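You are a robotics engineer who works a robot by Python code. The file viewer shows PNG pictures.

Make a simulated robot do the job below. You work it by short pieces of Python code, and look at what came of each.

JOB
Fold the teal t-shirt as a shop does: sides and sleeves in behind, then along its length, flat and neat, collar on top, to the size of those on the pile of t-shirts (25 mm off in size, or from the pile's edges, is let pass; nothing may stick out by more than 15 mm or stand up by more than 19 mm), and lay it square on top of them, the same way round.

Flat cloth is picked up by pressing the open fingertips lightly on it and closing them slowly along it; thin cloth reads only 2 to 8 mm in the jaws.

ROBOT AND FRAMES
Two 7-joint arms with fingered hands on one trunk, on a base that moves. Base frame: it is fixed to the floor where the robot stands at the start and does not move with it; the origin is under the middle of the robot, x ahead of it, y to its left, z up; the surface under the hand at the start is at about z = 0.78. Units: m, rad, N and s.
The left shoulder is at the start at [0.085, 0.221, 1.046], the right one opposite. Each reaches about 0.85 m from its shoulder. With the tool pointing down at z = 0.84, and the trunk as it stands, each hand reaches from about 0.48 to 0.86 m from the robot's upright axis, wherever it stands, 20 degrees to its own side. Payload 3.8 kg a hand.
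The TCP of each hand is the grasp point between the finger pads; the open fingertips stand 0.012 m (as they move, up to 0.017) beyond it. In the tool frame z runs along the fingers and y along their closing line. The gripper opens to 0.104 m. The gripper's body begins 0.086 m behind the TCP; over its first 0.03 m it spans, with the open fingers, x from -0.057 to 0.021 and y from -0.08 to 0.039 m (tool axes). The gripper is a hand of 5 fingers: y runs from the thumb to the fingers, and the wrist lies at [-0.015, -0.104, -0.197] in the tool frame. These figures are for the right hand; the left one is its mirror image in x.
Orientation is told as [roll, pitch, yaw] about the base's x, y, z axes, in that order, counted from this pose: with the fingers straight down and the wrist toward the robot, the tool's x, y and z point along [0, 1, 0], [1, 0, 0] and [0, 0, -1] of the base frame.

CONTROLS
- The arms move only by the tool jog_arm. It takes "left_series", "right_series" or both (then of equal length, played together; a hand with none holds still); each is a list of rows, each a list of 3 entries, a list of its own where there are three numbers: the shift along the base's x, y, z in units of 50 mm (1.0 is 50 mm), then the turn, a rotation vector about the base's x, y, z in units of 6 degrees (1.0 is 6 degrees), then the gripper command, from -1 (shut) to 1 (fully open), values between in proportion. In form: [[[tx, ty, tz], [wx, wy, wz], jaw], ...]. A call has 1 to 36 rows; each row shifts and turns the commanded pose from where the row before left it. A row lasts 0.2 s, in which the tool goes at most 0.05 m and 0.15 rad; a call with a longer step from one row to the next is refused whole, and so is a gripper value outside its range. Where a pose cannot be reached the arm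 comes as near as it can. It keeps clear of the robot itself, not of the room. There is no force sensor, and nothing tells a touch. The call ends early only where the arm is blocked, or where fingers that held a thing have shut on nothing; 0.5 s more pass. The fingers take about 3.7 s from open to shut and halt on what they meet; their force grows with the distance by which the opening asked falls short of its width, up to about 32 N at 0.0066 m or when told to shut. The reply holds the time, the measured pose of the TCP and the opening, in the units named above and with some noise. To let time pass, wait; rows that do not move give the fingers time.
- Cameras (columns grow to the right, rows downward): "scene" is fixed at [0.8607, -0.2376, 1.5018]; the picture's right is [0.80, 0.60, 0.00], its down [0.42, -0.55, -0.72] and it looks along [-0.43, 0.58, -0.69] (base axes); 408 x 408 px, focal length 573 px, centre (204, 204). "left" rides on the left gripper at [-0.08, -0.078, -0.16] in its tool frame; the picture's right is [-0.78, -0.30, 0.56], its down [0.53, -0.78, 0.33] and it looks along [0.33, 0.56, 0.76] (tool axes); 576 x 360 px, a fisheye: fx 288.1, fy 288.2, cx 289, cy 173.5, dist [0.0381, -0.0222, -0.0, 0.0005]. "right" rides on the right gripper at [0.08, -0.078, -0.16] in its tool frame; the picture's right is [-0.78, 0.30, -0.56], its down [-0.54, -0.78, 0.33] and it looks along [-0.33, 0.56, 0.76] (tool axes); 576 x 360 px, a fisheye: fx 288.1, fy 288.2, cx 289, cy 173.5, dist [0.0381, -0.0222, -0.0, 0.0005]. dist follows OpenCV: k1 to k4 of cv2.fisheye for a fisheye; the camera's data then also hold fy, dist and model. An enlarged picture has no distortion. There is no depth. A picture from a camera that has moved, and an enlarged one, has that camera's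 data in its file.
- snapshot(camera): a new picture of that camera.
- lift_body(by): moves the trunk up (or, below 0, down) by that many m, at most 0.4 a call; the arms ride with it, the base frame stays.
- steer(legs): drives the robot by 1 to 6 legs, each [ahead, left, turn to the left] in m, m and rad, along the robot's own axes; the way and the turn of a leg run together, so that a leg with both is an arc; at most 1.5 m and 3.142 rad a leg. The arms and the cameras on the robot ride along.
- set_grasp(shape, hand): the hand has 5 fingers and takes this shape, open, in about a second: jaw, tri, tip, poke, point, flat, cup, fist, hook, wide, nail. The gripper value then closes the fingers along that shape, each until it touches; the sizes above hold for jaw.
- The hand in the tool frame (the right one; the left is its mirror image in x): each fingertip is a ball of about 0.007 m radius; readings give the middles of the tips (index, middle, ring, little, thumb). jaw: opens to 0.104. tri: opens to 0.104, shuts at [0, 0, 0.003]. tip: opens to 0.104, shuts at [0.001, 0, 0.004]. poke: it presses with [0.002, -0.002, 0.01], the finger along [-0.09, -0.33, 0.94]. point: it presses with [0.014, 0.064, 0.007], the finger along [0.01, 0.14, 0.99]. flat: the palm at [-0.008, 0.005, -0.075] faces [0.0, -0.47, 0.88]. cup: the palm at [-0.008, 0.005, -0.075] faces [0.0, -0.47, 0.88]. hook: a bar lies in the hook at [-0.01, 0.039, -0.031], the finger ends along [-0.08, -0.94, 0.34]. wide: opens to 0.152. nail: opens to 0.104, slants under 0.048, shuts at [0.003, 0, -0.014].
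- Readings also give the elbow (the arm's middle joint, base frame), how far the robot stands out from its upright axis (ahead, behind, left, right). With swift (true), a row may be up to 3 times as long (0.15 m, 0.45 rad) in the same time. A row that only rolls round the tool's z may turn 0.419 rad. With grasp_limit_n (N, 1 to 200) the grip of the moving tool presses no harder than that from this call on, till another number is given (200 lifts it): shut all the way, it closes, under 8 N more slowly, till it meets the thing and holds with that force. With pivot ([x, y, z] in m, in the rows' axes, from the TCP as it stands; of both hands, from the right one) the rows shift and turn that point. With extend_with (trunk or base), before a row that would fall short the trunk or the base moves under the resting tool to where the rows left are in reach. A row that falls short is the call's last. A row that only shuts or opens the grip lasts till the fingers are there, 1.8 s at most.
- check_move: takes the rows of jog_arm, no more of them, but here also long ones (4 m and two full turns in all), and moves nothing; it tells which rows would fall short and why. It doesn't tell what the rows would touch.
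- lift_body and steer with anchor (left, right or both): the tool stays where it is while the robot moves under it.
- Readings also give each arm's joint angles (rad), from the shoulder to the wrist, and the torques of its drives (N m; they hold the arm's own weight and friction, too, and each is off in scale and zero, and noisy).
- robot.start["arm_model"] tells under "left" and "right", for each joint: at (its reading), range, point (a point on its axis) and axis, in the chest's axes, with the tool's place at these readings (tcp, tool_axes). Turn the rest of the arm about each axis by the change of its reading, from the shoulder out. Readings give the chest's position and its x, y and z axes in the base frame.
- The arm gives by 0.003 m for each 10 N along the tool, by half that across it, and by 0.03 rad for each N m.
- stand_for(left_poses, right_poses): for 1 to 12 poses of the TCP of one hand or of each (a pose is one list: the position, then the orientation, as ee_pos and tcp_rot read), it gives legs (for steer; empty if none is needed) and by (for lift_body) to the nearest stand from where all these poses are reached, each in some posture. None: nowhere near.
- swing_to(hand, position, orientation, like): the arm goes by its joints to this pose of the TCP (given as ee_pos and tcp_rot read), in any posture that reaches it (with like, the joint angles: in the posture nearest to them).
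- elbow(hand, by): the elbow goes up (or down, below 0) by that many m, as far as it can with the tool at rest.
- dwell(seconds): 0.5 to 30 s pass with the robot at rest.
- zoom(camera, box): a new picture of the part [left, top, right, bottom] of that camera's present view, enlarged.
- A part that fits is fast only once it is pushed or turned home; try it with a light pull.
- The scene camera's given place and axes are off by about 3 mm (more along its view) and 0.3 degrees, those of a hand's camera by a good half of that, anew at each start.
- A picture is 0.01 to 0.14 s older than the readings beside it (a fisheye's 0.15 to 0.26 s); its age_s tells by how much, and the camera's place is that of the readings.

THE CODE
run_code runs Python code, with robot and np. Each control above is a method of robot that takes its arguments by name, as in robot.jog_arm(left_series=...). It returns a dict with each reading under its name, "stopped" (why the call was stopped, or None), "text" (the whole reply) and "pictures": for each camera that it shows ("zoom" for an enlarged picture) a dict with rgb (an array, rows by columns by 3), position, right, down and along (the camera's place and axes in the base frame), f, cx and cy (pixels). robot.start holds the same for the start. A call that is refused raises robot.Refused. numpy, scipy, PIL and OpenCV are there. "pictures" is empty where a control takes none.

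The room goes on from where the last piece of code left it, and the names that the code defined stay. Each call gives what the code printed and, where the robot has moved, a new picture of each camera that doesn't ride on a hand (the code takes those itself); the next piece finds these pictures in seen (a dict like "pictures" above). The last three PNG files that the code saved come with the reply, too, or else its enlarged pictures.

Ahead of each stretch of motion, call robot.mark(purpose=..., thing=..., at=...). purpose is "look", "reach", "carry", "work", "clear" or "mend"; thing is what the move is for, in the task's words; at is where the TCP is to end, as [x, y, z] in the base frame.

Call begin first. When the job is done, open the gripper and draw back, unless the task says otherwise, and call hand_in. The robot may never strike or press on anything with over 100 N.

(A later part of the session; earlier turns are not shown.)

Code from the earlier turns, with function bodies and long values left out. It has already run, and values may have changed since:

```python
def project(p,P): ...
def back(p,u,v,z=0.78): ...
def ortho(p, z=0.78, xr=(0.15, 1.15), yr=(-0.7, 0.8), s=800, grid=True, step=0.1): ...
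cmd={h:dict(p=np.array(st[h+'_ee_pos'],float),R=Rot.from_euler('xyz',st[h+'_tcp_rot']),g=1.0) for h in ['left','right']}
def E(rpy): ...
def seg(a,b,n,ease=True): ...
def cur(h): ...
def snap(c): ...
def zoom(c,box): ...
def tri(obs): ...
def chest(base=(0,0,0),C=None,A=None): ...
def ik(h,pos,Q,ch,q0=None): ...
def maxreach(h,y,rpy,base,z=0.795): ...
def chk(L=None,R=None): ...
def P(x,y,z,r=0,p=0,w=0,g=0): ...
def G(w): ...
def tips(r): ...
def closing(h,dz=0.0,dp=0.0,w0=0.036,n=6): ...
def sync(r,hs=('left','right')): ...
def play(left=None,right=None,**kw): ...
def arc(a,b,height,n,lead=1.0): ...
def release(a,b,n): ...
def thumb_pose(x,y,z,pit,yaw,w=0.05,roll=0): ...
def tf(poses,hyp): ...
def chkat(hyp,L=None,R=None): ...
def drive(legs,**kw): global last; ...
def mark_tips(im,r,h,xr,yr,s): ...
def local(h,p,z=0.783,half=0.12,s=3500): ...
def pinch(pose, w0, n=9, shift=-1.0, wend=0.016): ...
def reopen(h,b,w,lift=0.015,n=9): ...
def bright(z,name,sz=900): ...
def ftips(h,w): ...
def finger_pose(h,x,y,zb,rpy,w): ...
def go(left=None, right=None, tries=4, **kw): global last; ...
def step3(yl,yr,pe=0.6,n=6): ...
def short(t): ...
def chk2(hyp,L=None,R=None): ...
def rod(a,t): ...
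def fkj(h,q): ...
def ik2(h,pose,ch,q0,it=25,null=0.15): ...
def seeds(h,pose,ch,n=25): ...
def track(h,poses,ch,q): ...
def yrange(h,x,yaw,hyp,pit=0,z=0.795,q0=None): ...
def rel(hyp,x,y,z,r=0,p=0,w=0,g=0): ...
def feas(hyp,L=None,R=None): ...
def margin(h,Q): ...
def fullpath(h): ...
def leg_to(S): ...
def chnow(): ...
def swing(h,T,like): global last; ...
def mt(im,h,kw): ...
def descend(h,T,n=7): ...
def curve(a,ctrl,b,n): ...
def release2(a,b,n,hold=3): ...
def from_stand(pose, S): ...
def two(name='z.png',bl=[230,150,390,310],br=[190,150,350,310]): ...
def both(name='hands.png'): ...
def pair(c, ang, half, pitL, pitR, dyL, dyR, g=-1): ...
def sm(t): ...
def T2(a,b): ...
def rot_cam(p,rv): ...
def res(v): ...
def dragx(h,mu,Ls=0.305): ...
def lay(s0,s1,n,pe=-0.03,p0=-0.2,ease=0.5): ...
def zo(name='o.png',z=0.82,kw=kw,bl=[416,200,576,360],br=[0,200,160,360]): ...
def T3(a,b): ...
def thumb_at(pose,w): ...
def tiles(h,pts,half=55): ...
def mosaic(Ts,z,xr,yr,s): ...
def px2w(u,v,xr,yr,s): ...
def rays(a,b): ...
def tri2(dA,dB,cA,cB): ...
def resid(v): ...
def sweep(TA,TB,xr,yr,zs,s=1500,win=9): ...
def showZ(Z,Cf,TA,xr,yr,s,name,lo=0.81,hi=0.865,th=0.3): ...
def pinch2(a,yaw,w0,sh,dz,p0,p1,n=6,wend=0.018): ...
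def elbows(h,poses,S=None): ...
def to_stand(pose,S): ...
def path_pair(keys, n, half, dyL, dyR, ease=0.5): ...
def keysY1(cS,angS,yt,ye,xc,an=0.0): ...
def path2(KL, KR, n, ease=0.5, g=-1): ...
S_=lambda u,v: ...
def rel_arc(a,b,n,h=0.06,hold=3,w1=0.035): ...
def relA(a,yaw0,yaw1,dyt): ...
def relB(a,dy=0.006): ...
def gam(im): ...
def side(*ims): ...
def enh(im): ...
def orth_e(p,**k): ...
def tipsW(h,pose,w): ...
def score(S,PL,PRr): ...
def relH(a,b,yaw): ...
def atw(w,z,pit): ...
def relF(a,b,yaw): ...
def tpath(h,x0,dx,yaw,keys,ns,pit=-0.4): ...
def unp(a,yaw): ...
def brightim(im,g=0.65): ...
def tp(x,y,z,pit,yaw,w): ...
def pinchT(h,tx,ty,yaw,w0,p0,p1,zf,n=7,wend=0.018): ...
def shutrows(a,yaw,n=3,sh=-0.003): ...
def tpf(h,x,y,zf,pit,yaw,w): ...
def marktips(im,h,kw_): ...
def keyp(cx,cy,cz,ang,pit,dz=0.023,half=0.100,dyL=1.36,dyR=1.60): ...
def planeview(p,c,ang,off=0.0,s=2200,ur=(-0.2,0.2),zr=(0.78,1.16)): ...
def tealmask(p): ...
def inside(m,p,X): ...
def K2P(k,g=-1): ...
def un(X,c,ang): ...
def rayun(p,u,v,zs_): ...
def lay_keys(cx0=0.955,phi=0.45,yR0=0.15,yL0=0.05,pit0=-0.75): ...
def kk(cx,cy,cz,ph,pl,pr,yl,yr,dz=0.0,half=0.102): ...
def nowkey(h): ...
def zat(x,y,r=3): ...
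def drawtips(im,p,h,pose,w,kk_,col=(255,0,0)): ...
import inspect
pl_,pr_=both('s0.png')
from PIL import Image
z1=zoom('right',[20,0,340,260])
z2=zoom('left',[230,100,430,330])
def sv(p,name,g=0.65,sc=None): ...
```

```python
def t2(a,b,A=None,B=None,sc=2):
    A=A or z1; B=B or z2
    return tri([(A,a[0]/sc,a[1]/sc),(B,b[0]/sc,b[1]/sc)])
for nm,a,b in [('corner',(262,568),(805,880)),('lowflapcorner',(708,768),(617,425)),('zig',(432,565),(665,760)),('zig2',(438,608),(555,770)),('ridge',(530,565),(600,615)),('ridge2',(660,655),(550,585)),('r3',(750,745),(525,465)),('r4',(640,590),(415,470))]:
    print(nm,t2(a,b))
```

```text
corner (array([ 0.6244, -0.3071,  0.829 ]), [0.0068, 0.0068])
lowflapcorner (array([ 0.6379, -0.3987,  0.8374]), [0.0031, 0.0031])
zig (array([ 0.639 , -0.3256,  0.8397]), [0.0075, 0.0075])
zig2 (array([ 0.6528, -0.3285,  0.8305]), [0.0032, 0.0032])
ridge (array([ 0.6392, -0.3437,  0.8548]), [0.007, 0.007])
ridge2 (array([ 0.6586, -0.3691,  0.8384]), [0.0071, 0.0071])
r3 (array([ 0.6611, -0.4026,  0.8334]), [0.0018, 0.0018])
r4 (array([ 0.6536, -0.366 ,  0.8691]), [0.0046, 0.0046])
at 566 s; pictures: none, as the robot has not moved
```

```python
print(cur('left'))
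def flatpose(x,y,z,pit,yaw,w):
    return P(x,y,z,0,pit,yaw,G(w))
for pit in (-0.05,-0.15,-0.25):
  for yaw in (-1.4,-1.2):
    a=cur('left'); 
    k1=flatpose(0.705,-0.358,0.868,pit,yaw,0.03)
    k2=flatpose(0.697,-0.358,0.840,pit,yaw,0.03)
    k3=flatpose(0.630,-0.362,0.838,pit,yaw,0.03)
    L=seg(a,k1,5)+seg(k1,k2,3)+seg(k2,k3,6)
    print(pit,yaw,chk(L,None)[:200]); print(np.round(tipsW('left',k3,0.03),3) if not isinstance(tipsW('left',k3,0.03),dict) else tipsW('left',k3,0.03))
```

```text
(array([ 0.6567, -0.3393,  0.8809]), Rotation.from_matrix(array([[ 0.1552,  0.9854, -0.0693],
                            [-0.8998,  0.17  ,  0.4018],
                            [ 0.4078,  0.    ,  0.9131]])), -0.3076923076923077)
-0.05 -1.4 every row is in reach
[[ 0.628 -0.385  0.835]
 [ 0.645 -0.382  0.835]
 [ 0.661 -0.379  0.839]
 [ 0.677 -0.379  0.851]
 [ 0.626 -0.34   0.834]]
-0.05 -1.2 every row is in reach
[[ 0.632 -0.385  0.835]
 [ 0.648 -0.379  0.835]
 [ 0.664 -0.372  0.839]
 [ 0.679 -0.369  0.851]
 [ 0.622 -0.342  0.834]]
-0.15 -1.4 every row is in reach
[[ 0.628 -0.385  0.837]
 [ 0.645 -0.382  0.837]
 [ 0.661 -0.379  0.841]
 [ 0.676 -0.377  0.854]
 [ 0.626 -0.341  0.832]]
-0.15 -1.2 every row is in reach
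[[ 0.633 -0.385  0.837]
 [ 0.648 -0.379  0.837]
 [ 0.664 -0.372  0.841]
 [ 0.678 -0.368  0.854]
 [ 0.622 -0.342  0.832]]
-0.25 -1.4 every row is in reach
[[ 0.628 -0.385  0.84 ]
 [ 0.645 -0.382  0.84 ]
 [ 0.661 -0.378  0.843]
 [ 0.676 -0.376  0.856]
 [ 0.627 -0.342  0.83 ]]
-0.25 -1.2 every row is in reach
[[ 0.632 -0.385  0.84 ]
 [ 0.648 -0.379  0.84 ]
 [ 0.664 -0.372  0.843]
 [ 0.678 -0.366  0.856]
 [ 0.623 -0.343  0.83 ]]
at 566 s; pictures: scene
```

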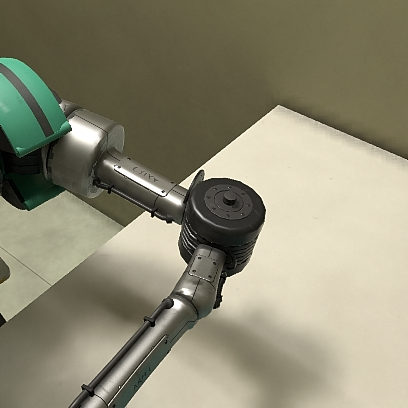

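```python
a=cur('left')
k1=flatpose(0.694,-0.356,0.868,-0.10,-1.35,0.03)
k2=flatpose(0.682,-0.357,0.842,-0.08,-1.35,0.03)
k3=flatpose(0.628,-0.362,0.8375,-0.08,-1.35,0.03)
k4=flatpose(0.632,-0.345,0.90,-0.10,-1.30,0.03)
k5=flatpose(0.70,-0.30,0.97,-0.2,-0.9,0.045)
L=seg(a,k1,4)+seg(k1,k2,3)+seg(k2,k3,7)+[k3]+seg(k3,k4,3)+seg(k4,k5,6)
c=chk(L,None); print(c)
if 'every row' in c:
    robot.mark(purpose='work',thing="teal t-shirt: lay the flap's hem flat",at=[0.628,-0.362,0.8375])
    r=go(L,None)
    pl_,pr_=both('s1.png')
```

```text
every row is in reach
t 571.5 stopped None
left [0.6999, -0.2985, 0.9694] [0.002, -0.204, -0.901] w 0.0434 elb [0.5911, 0.1448, 1.0871] cmd [ 0.7  -0.3   0.97]
right [0.6536, -0.4872, 0.8497] [0.002, -0.452, 0.051] w 0.0066 elb [0.164, -0.6051, 1.036] cmd [ 0.6539 -0.4872  0.8499]
base [0.1851, -0.0913, -0.149] chest [0.2313, -0.0969, 1.057] [-0.138, 0.319]
at 571 s; pictures: scene, s1.png
```

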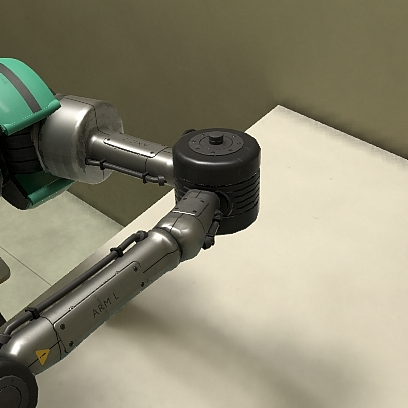

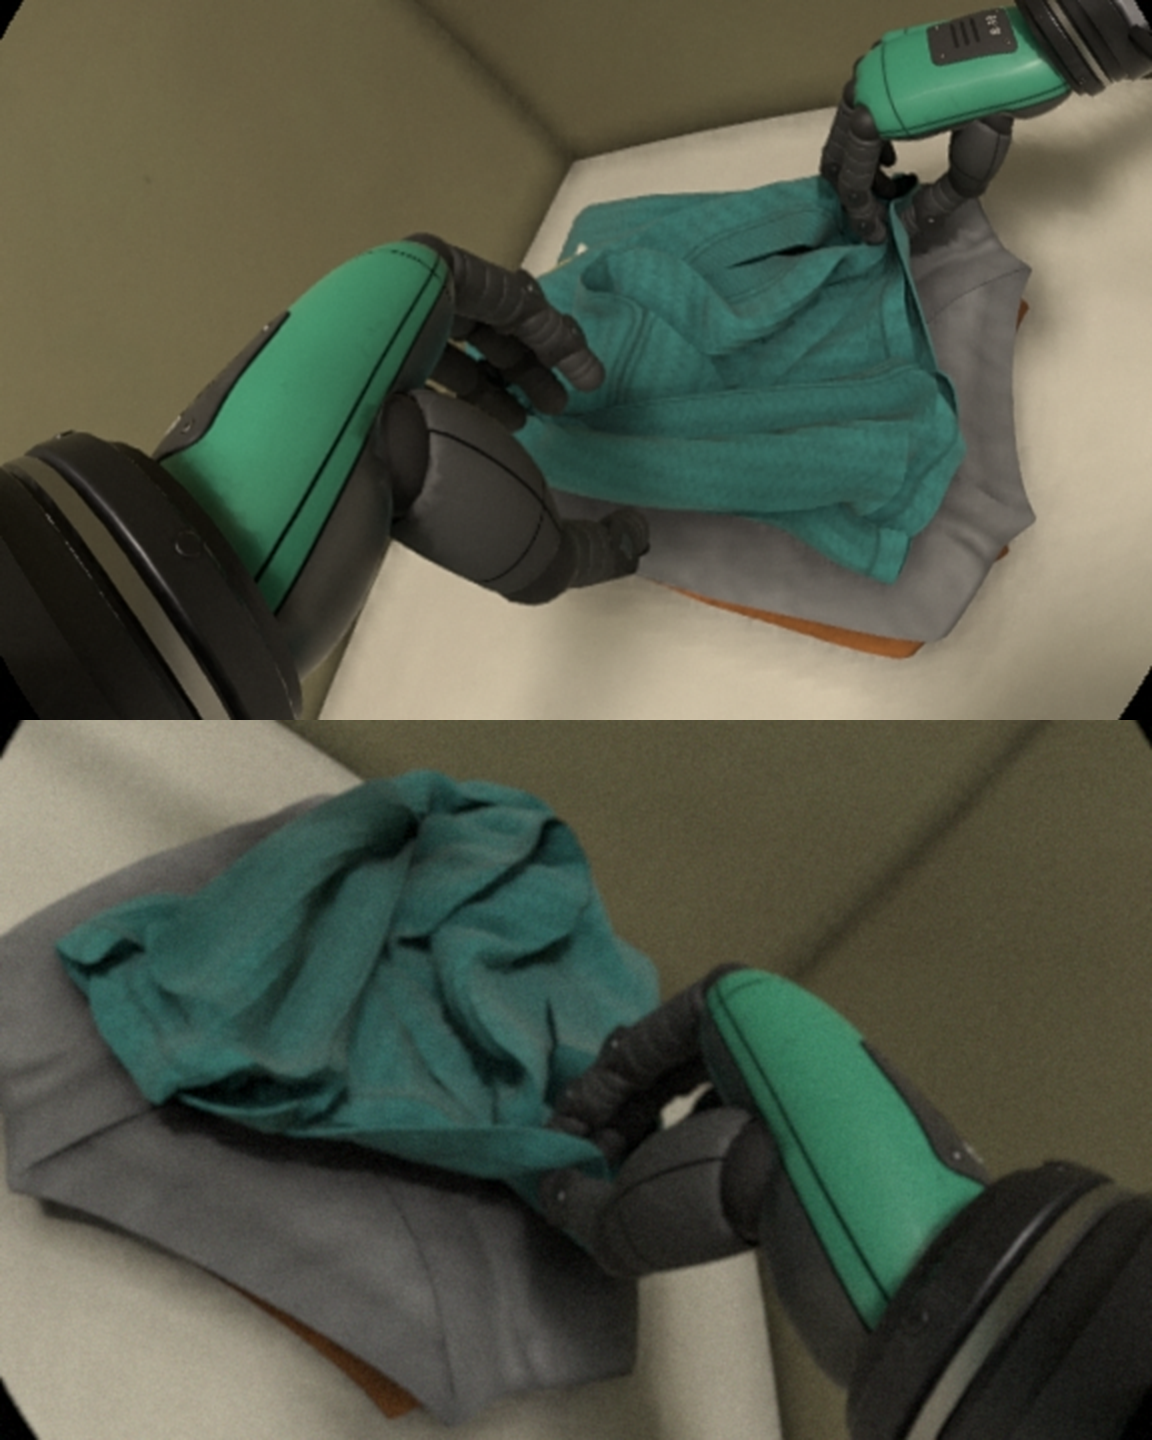

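```python
im=ortho(pl_,z=0.83,xr=(0.52,1.0),yr=(-0.6,-0.2),s=2400,step=0.05); im=brightim(im,0.7); im.save('o1.png')
z1=zoom('right',[100,0,340,180]); sv(z1,'z1.png',sc=2)
z2=zoom('left',[210,80,400,270]); sv(z2,'z2.png',sc=2)
```

```text
at 571 s; pictures: o1.png, z1.png, z2.png
```

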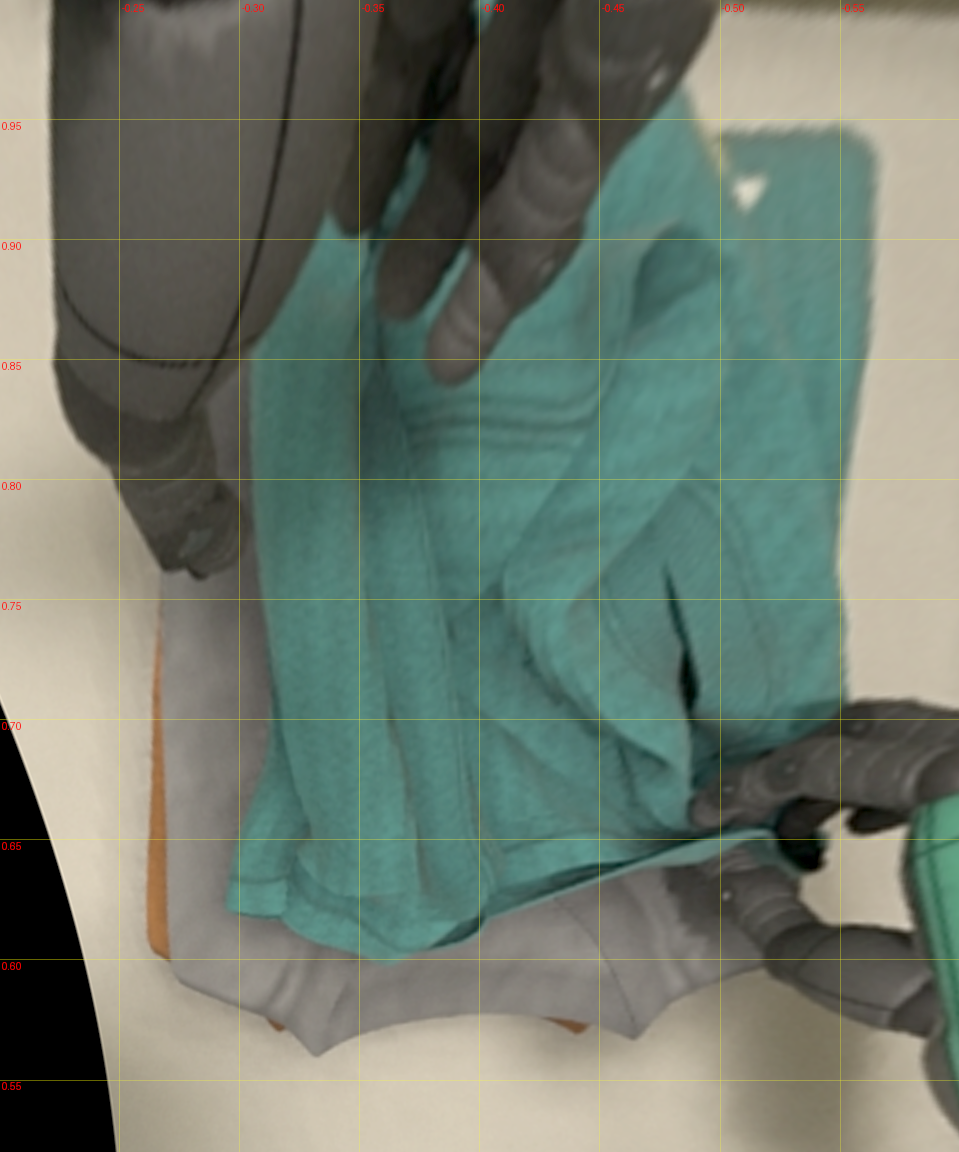

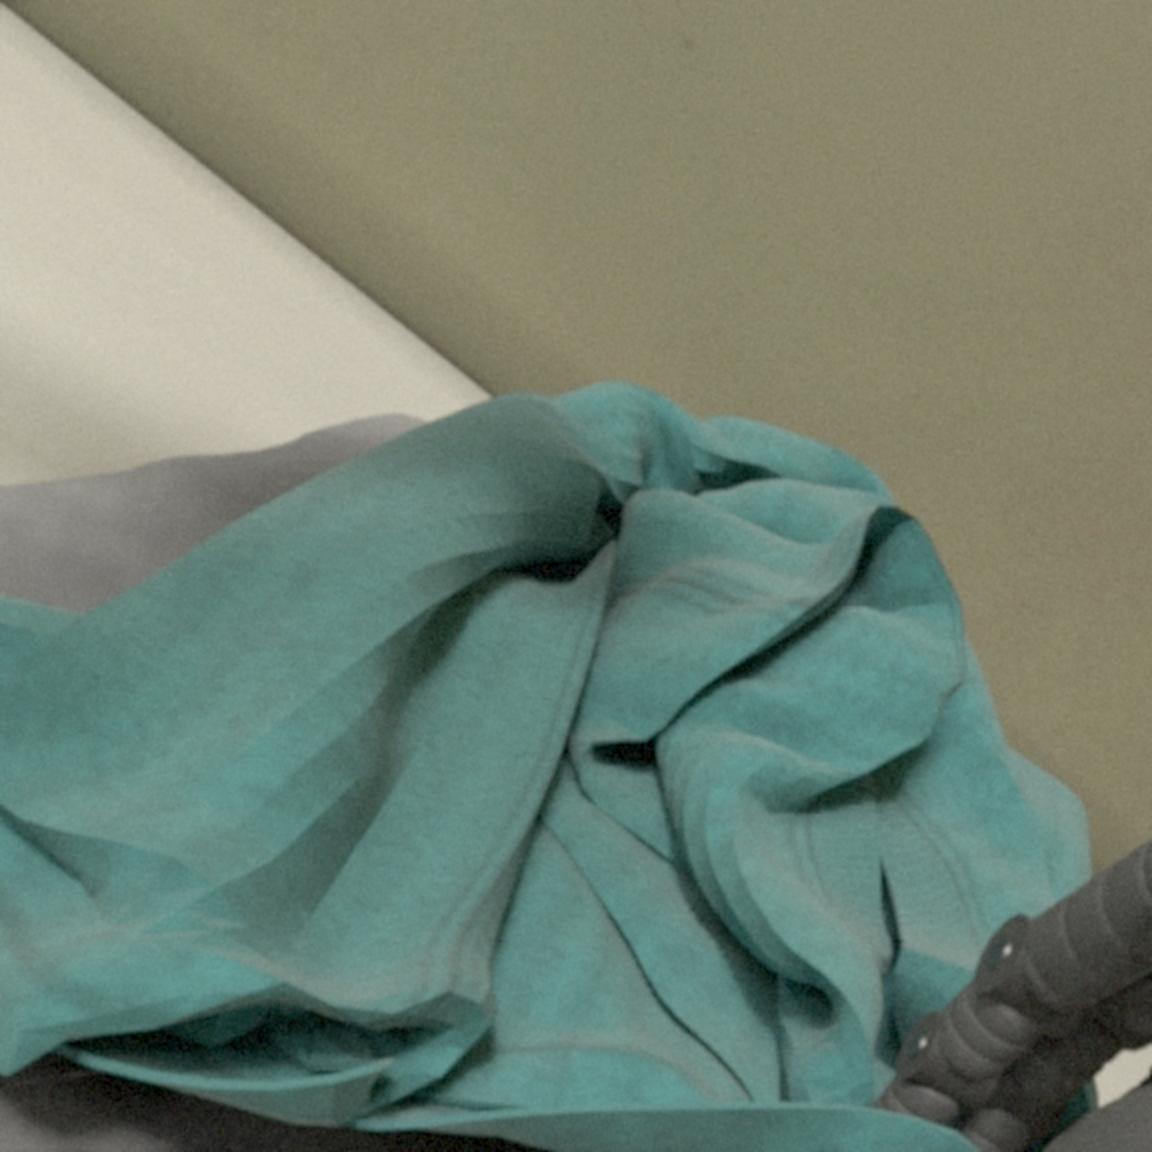

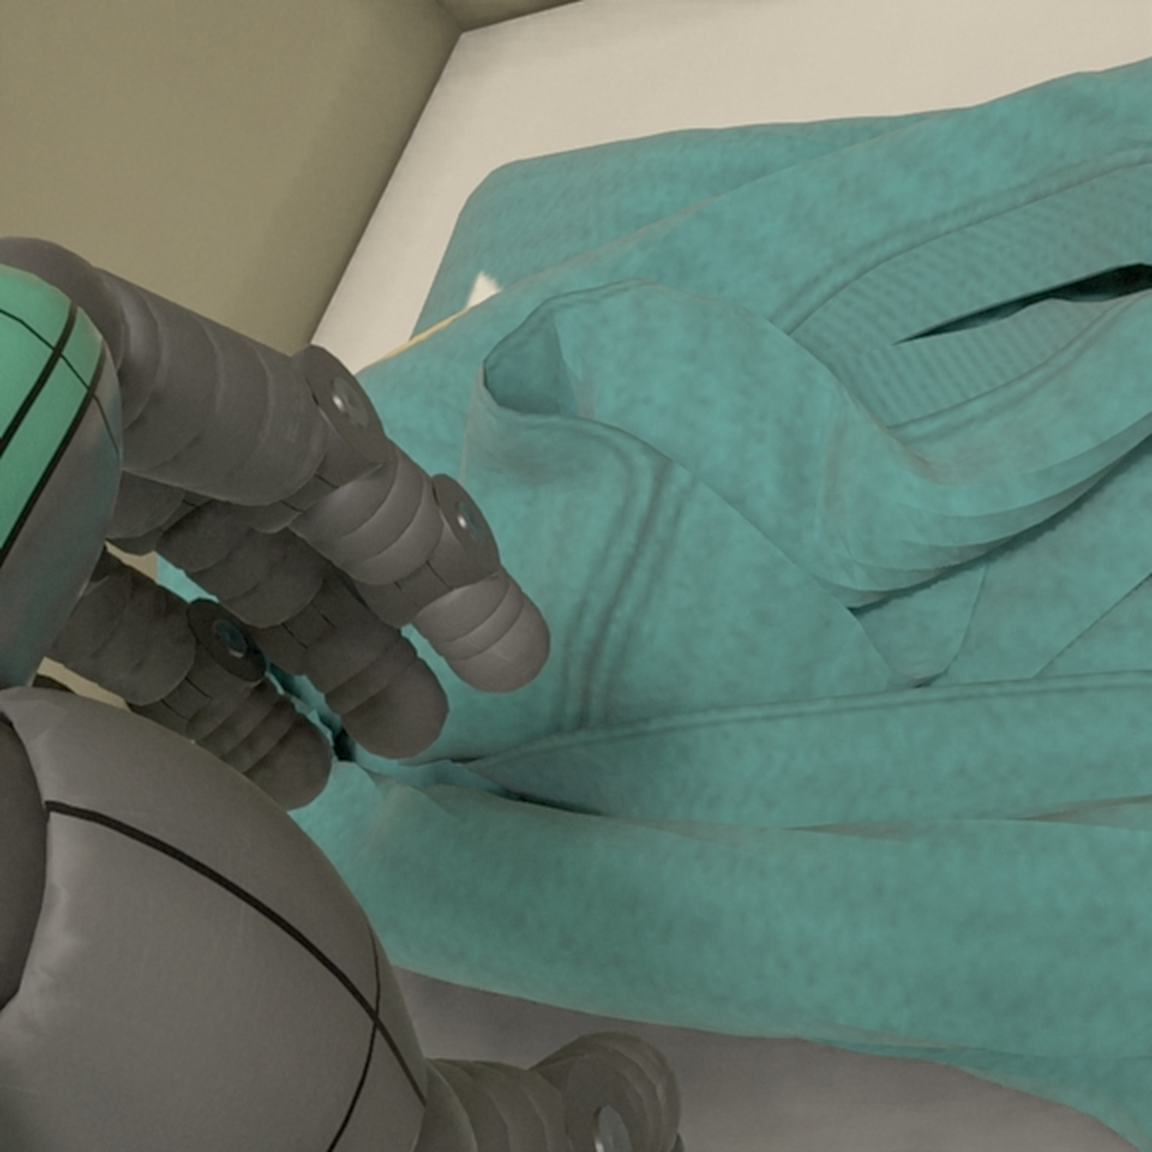

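```python
for nm,a,b in [('tip',(880,510),(485,375)),('flapside1',(862,560),(560,416)),('seam',(812,610),(660,455)),('chest1',(915,520),(545,302)),('chest2',(960,600),(650,283)),('chest3',(962,680),(770,320)),('collar slit',(885,858),(897,343)),('v',(655,740),(850,608)),('v2',(572,748),(915,686))]:
    print(nm,t2(a,b))
```

```text
tip (array([ 0.8046, -0.4143,  0.9114]), [0.0013, 0.0013])
flapside1 (array([ 0.795 , -0.4155,  0.8985]), [0.002, 0.002])
seam (array([ 0.776 , -0.4129,  0.8856]), [0.002, 0.002])
chest1 (array([ 0.7849, -0.4232,  0.9194]), [0.0027, 0.0027])
chest2 (array([ 0.7711, -0.4383,  0.9111]), [0.0025, 0.0025])
chest3 (array([ 0.7529, -0.4436,  0.8976]), [0.0083, 0.0083])
collar slit (array([ 0.7494, -0.4605,  0.8555]), [0.0032, 0.0032])
v (array([ 0.7496, -0.4006,  0.8439]), [0.003, 0.003])
v2 (array([ 0.7347, -0.3874,  0.8367]), [0.0035, 0.0035])
at 571 s; pictures: none, as the robot has not moved
```

```python
a=cur('left')
for yaw,pit in [(-1.2,-0.3),(-1.2,-0.45),(-1.0,-0.3),(-0.8,-0.35)]:
    k1=flatpose(0.795,-0.405,0.955,pit,yaw,0.045)
    k2=flatpose(0.803,-0.419,0.892,pit,yaw,0.045)
    k3=flatpose(0.70,-0.34,0.93,-0.3,-0.6,0.0)
    k4=flatpose(0.605,-0.285,0.86,-0.3,-0.15,0.0)
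    L=seg(a,k1,7)+seg(k1,k2,4)+seg(k2,k3,8)+seg(k3,k4,8)
    print(yaw,pit,chk(L,None)[:300])
```

```text
-1.2 -0.3 every row is in reach
-1.2 -0.45 every row is in reach
-1.0 -0.3 every row is in reach
-0.8 -0.35 every row is in reach
at 571 s; pictures: scene
```

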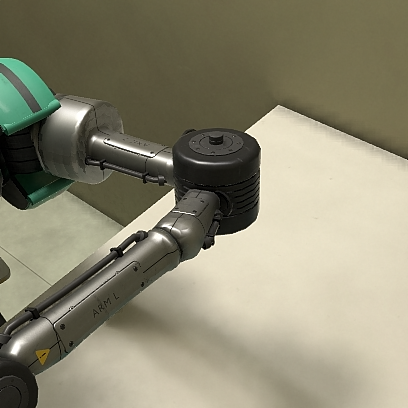

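```python
a=cur('left'); pl_prev=pl_; z2_prev=z2
k1=flatpose(0.792,-0.392,0.962,-0.35,-1.1,0.045)
L=seg(a,k1,7)
c=chk(L,None); print(c)
if 'every row' in c:
    robot.mark(purpose='reach',thing="teal t-shirt: near shoulder corner",at=[0.803,-0.419,0.892])
    r=go(L,None)
    pl_,pr_=both('s2.png')
    z3=zoom('left',[230,130,400,300]); sv(z3,'z3.png',sc=2)
    z1=zoom('right',[150,-0,330,150]); sv(z1,'z1.png',sc=2)
```

```text
every row is in reach
t 573.4 stopped None
left [0.7921, -0.3907, 0.9614] [0.002, -0.347, -1.099] w 0.0436 elb [0.5891, 0.0559, 1.056] cmd [ 0.792 -0.392  0.962]
right [0.6537, -0.4872, 0.8496] [0.002, -0.452, 0.051] w 0.0066 elb [0.1638, -0.6049, 1.0379] cmd [ 0.6539 -0.4872  0.8499]
base [0.1851, -0.0913, -0.149] chest [0.2307, -0.097, 1.0583] [-0.138, 0.319]
at 573 s; pictures: scene, s2.png, z3.png, z1.png
```

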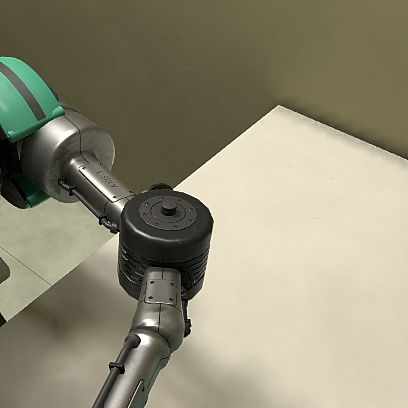

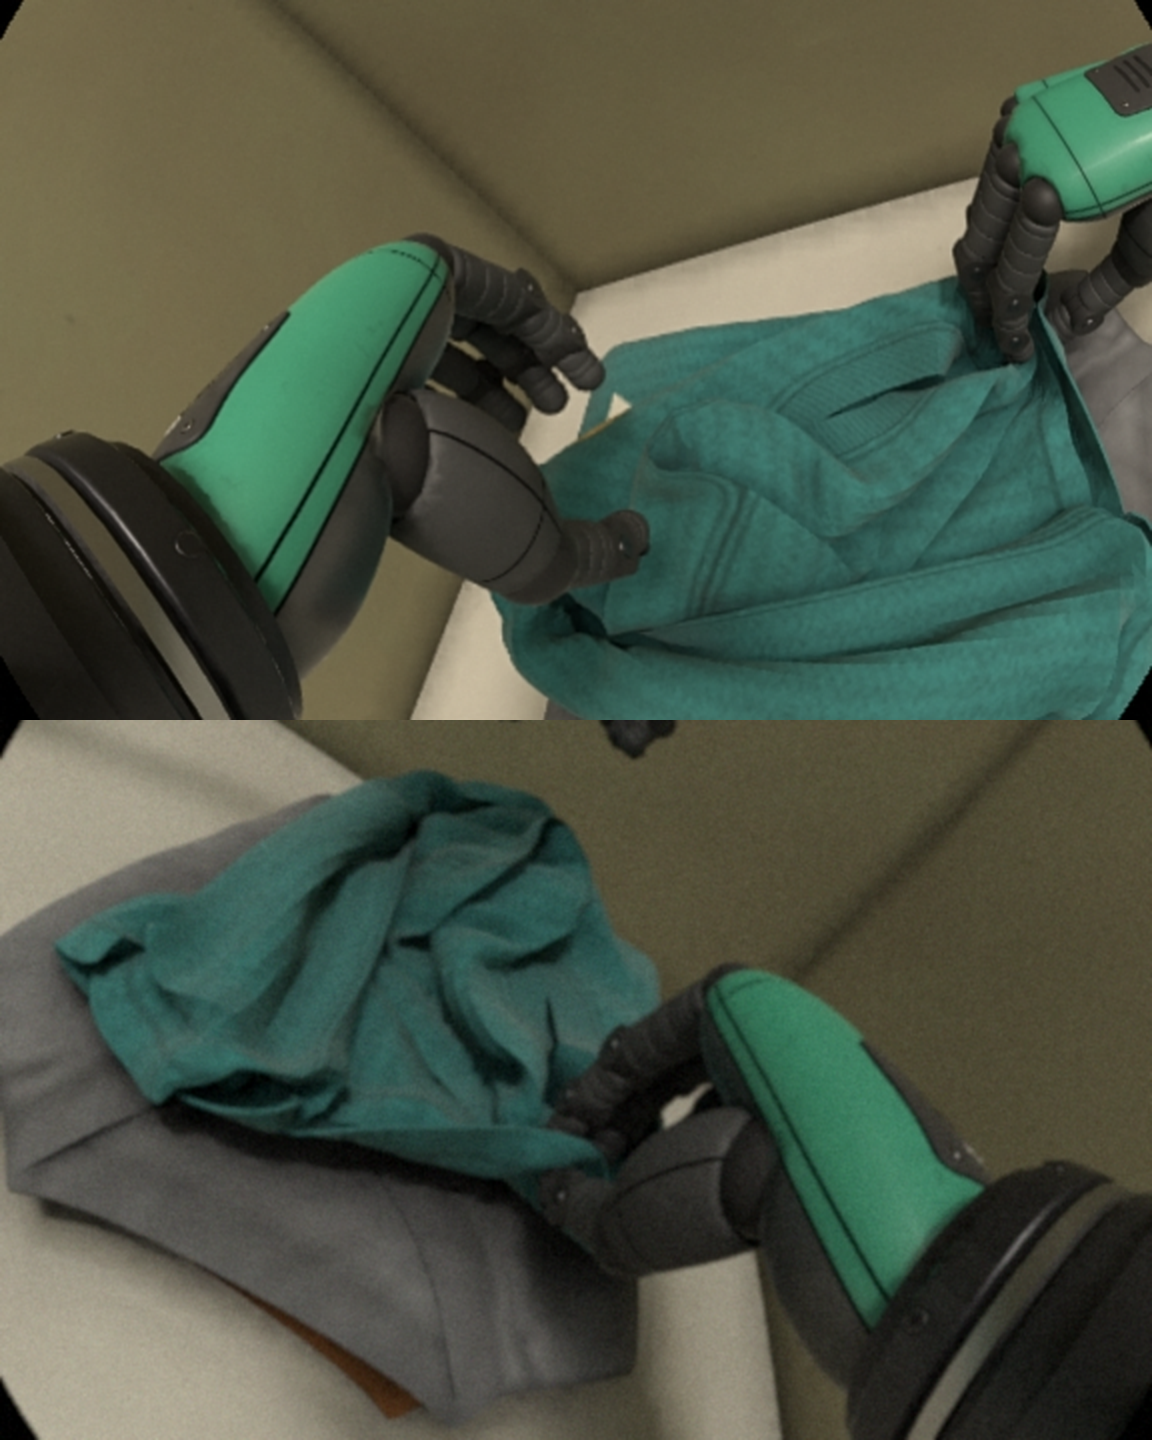

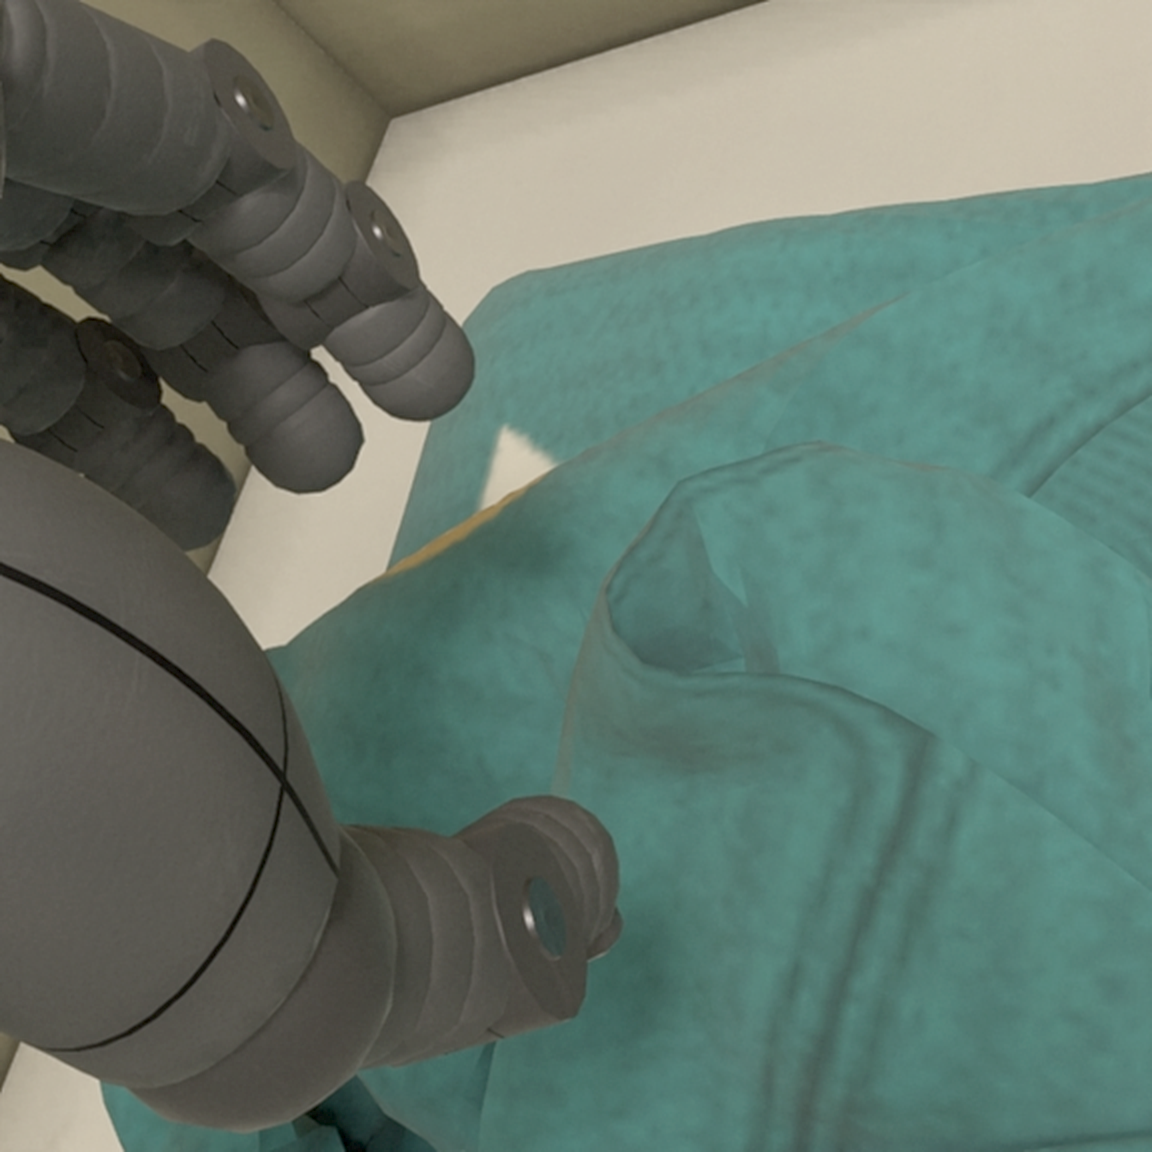

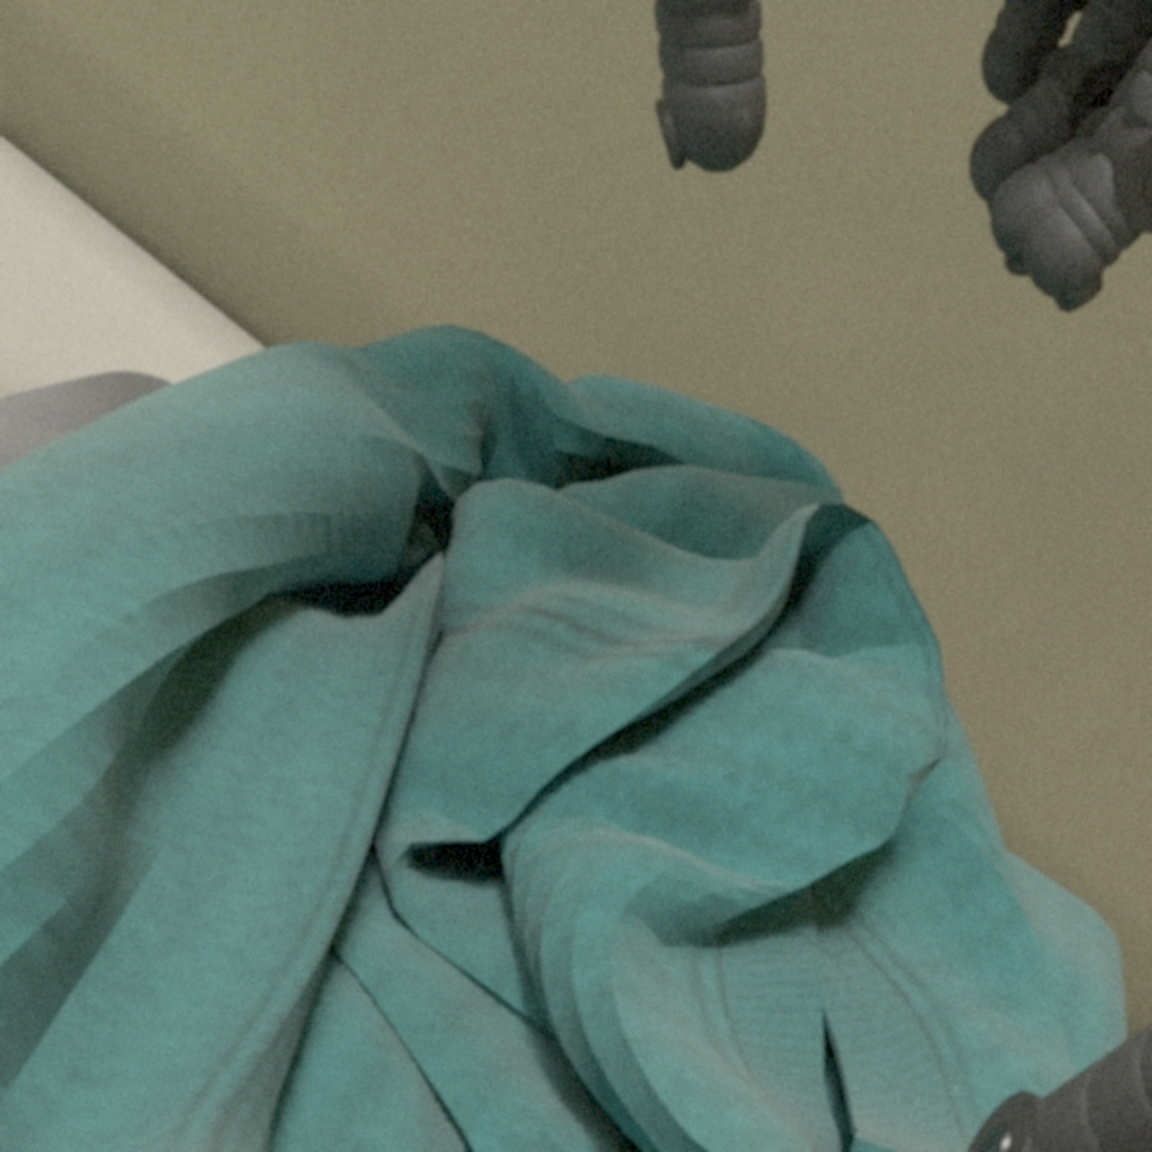

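```python
for nm,a,b in [('tip',(485,375),(607,595)),('seam',(660,455),(935,738)),('dimple',(530,450),(690,740)),('edge',(560,416),(740,675)),('chest1',(555,298),(685,483)),('chest2',(650,283),(820,443)),('foldlow',(465,470),(555,790))]:
    print(nm,t2(a,b,z2_prev,z3))
print(tipsW('left',cur('left') if False else flatpose(0.7921,-0.3907,0.9614,-0.347,-1.099,0.0436),0.0436))
```

```text
tip (array([ 0.8187, -0.4262,  0.9004]), [0.0017, 0.0017])
seam (array([ 0.7689, -0.4074,  0.8914]), [0.0007, 0.0007])
dimple (array([ 0.8044, -0.4084,  0.8928]), [0.0002, 0.0002])
edge (array([ 0.7968, -0.416 ,  0.8951]), [0.0005, 0.0005])
chest1 (array([ 0.8138, -0.4499,  0.8939]), [0.0005, 0.0005])
chest2 (array([ 0.7997, -0.4624,  0.881 ]), [0.0011, 0.0011])
foldlow (array([ 0.8284, -0.4051,  0.8885]), [0.0024, 0.0024])
[[ 0.7997 -0.4188  0.9674]
 [ 0.8148 -0.411   0.9674]
 [ 0.8294 -0.4021  0.9712]
 [ 0.8421 -0.3942  0.9835]
 [ 0.7803 -0.3675  0.9488]]
at 573 s; pictures: none, as the robot has not moved
```

```python
for nm,a,b in [('tip',(820,505),(607,595)),('seam',(750,650),(935,738)),('edge',(795,570),(740,675)),('chest1',(868,518),(685,483)),('chest2',(938,640),(820,443)),('thumb',(715,125),(555,860)),('index',(1045,220),(420,362))]:
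    print(nm,t2(a,b,z1,z3))
```

```text
tip (array([ 0.8052, -0.4155,  0.9131]), [0.0039, 0.0039])
seam (array([ 0.7715, -0.4136,  0.8893]), [0.0041, 0.0041])
edge (array([ 0.7929, -0.4145,  0.9011]), [0.0011, 0.0011])
chest1 (array([ 0.7892, -0.4244,  0.9207]), [0.0056, 0.0056])
chest2 (array([ 0.7789, -0.4409,  0.9115]), [0.0002, 0.0002])
thumb (array([ 0.7788, -0.3697,  0.9456]), [0.0002, 0.0002])
index (array([ 0.7939, -0.4163,  0.9689]), [0.0019, 0.0019])
at 573 s; pictures: none, as the robot has not moved
```

```python
a=cur('left')
k2=flatpose(0.801,-0.421,0.897,-0.14,-1.1,0.042)
kc=flatpose(0.798,-0.416,0.935,-0.22,-1.1,0.045)
print(tipsW('left',k2,0.042))
L=curve(a,kc,k2,7)
c=chk(L,None); print(c)
if 'every row' in c:
    r=go(L,None)
    pl_,pr_=both('s3.png')
    z3=zoom('left',[230,130,400,300]); sv(z3,'z3.png',sc=2)
    z1=zoom('right',[190,0,350,150]); sv(z1,'z1.png',sc=2)
```

```text
[[ 0.8085 -0.4489  0.8969]
 [ 0.8236 -0.4412  0.8969]
 [ 0.8385 -0.433   0.9009]
 [ 0.8525 -0.4274  0.9132]
 [ 0.7886 -0.3967  0.8901]]
Traceback (most recent call last):
  File "code302", line 5, in <module>
    L=curve(a,kc,k2,7)
  File "code74", line 7, in curve
    out.append(((1-s)**2*a[0]+2*s*(1-s)*np.array(ctrl)+s*s*b[0],Rot.from_rotvec(rv*s)*a[1],a[2]+(b[2]-a[2])*s))
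                                        ~~~~~~~~^^^^^^
ValueError: setting an array element with a sequence. The requested array has an inhomogeneous shape after 1 dimensions. The detected shape was (3,) + inhomogeneous part.
at 573 s; pictures: none, as the robot has not moved
```

```python
L=curve(a,kc[0],k2,7)
c=chk(L,None); print(c)
if 'every row' in c:
    r=go(L,None)
    pl_,pr_=both('s3.png')
    z3=zoom('left',[230,130,400,300]); sv(z3,'z3.png',sc=2)
    z1=zoom('right',[190,0,350,150]); sv(z1,'z1.png',sc=2)
```

```text
every row is in reach
t 575.1 stopped None
left [0.8014, -0.42, 0.8963] [0.002, -0.138, -1.103] w 0.0426 elb [0.55, -0.0401, 1.0568] cmd [ 0.801 -0.421  0.897]
right [0.6536, -0.4874, 0.8496] [0.002, -0.452, 0.051] w 0.0066 elb [0.164, -0.6051, 1.037] cmd [ 0.6539 -0.4872  0.8499]
base [0.1851, -0.0913, -0.149] chest [0.231, -0.0971, 1.0578] [-0.138, 0.319]
at 575 s; pictures: scene, s3.png, z3.png, z1.png
```

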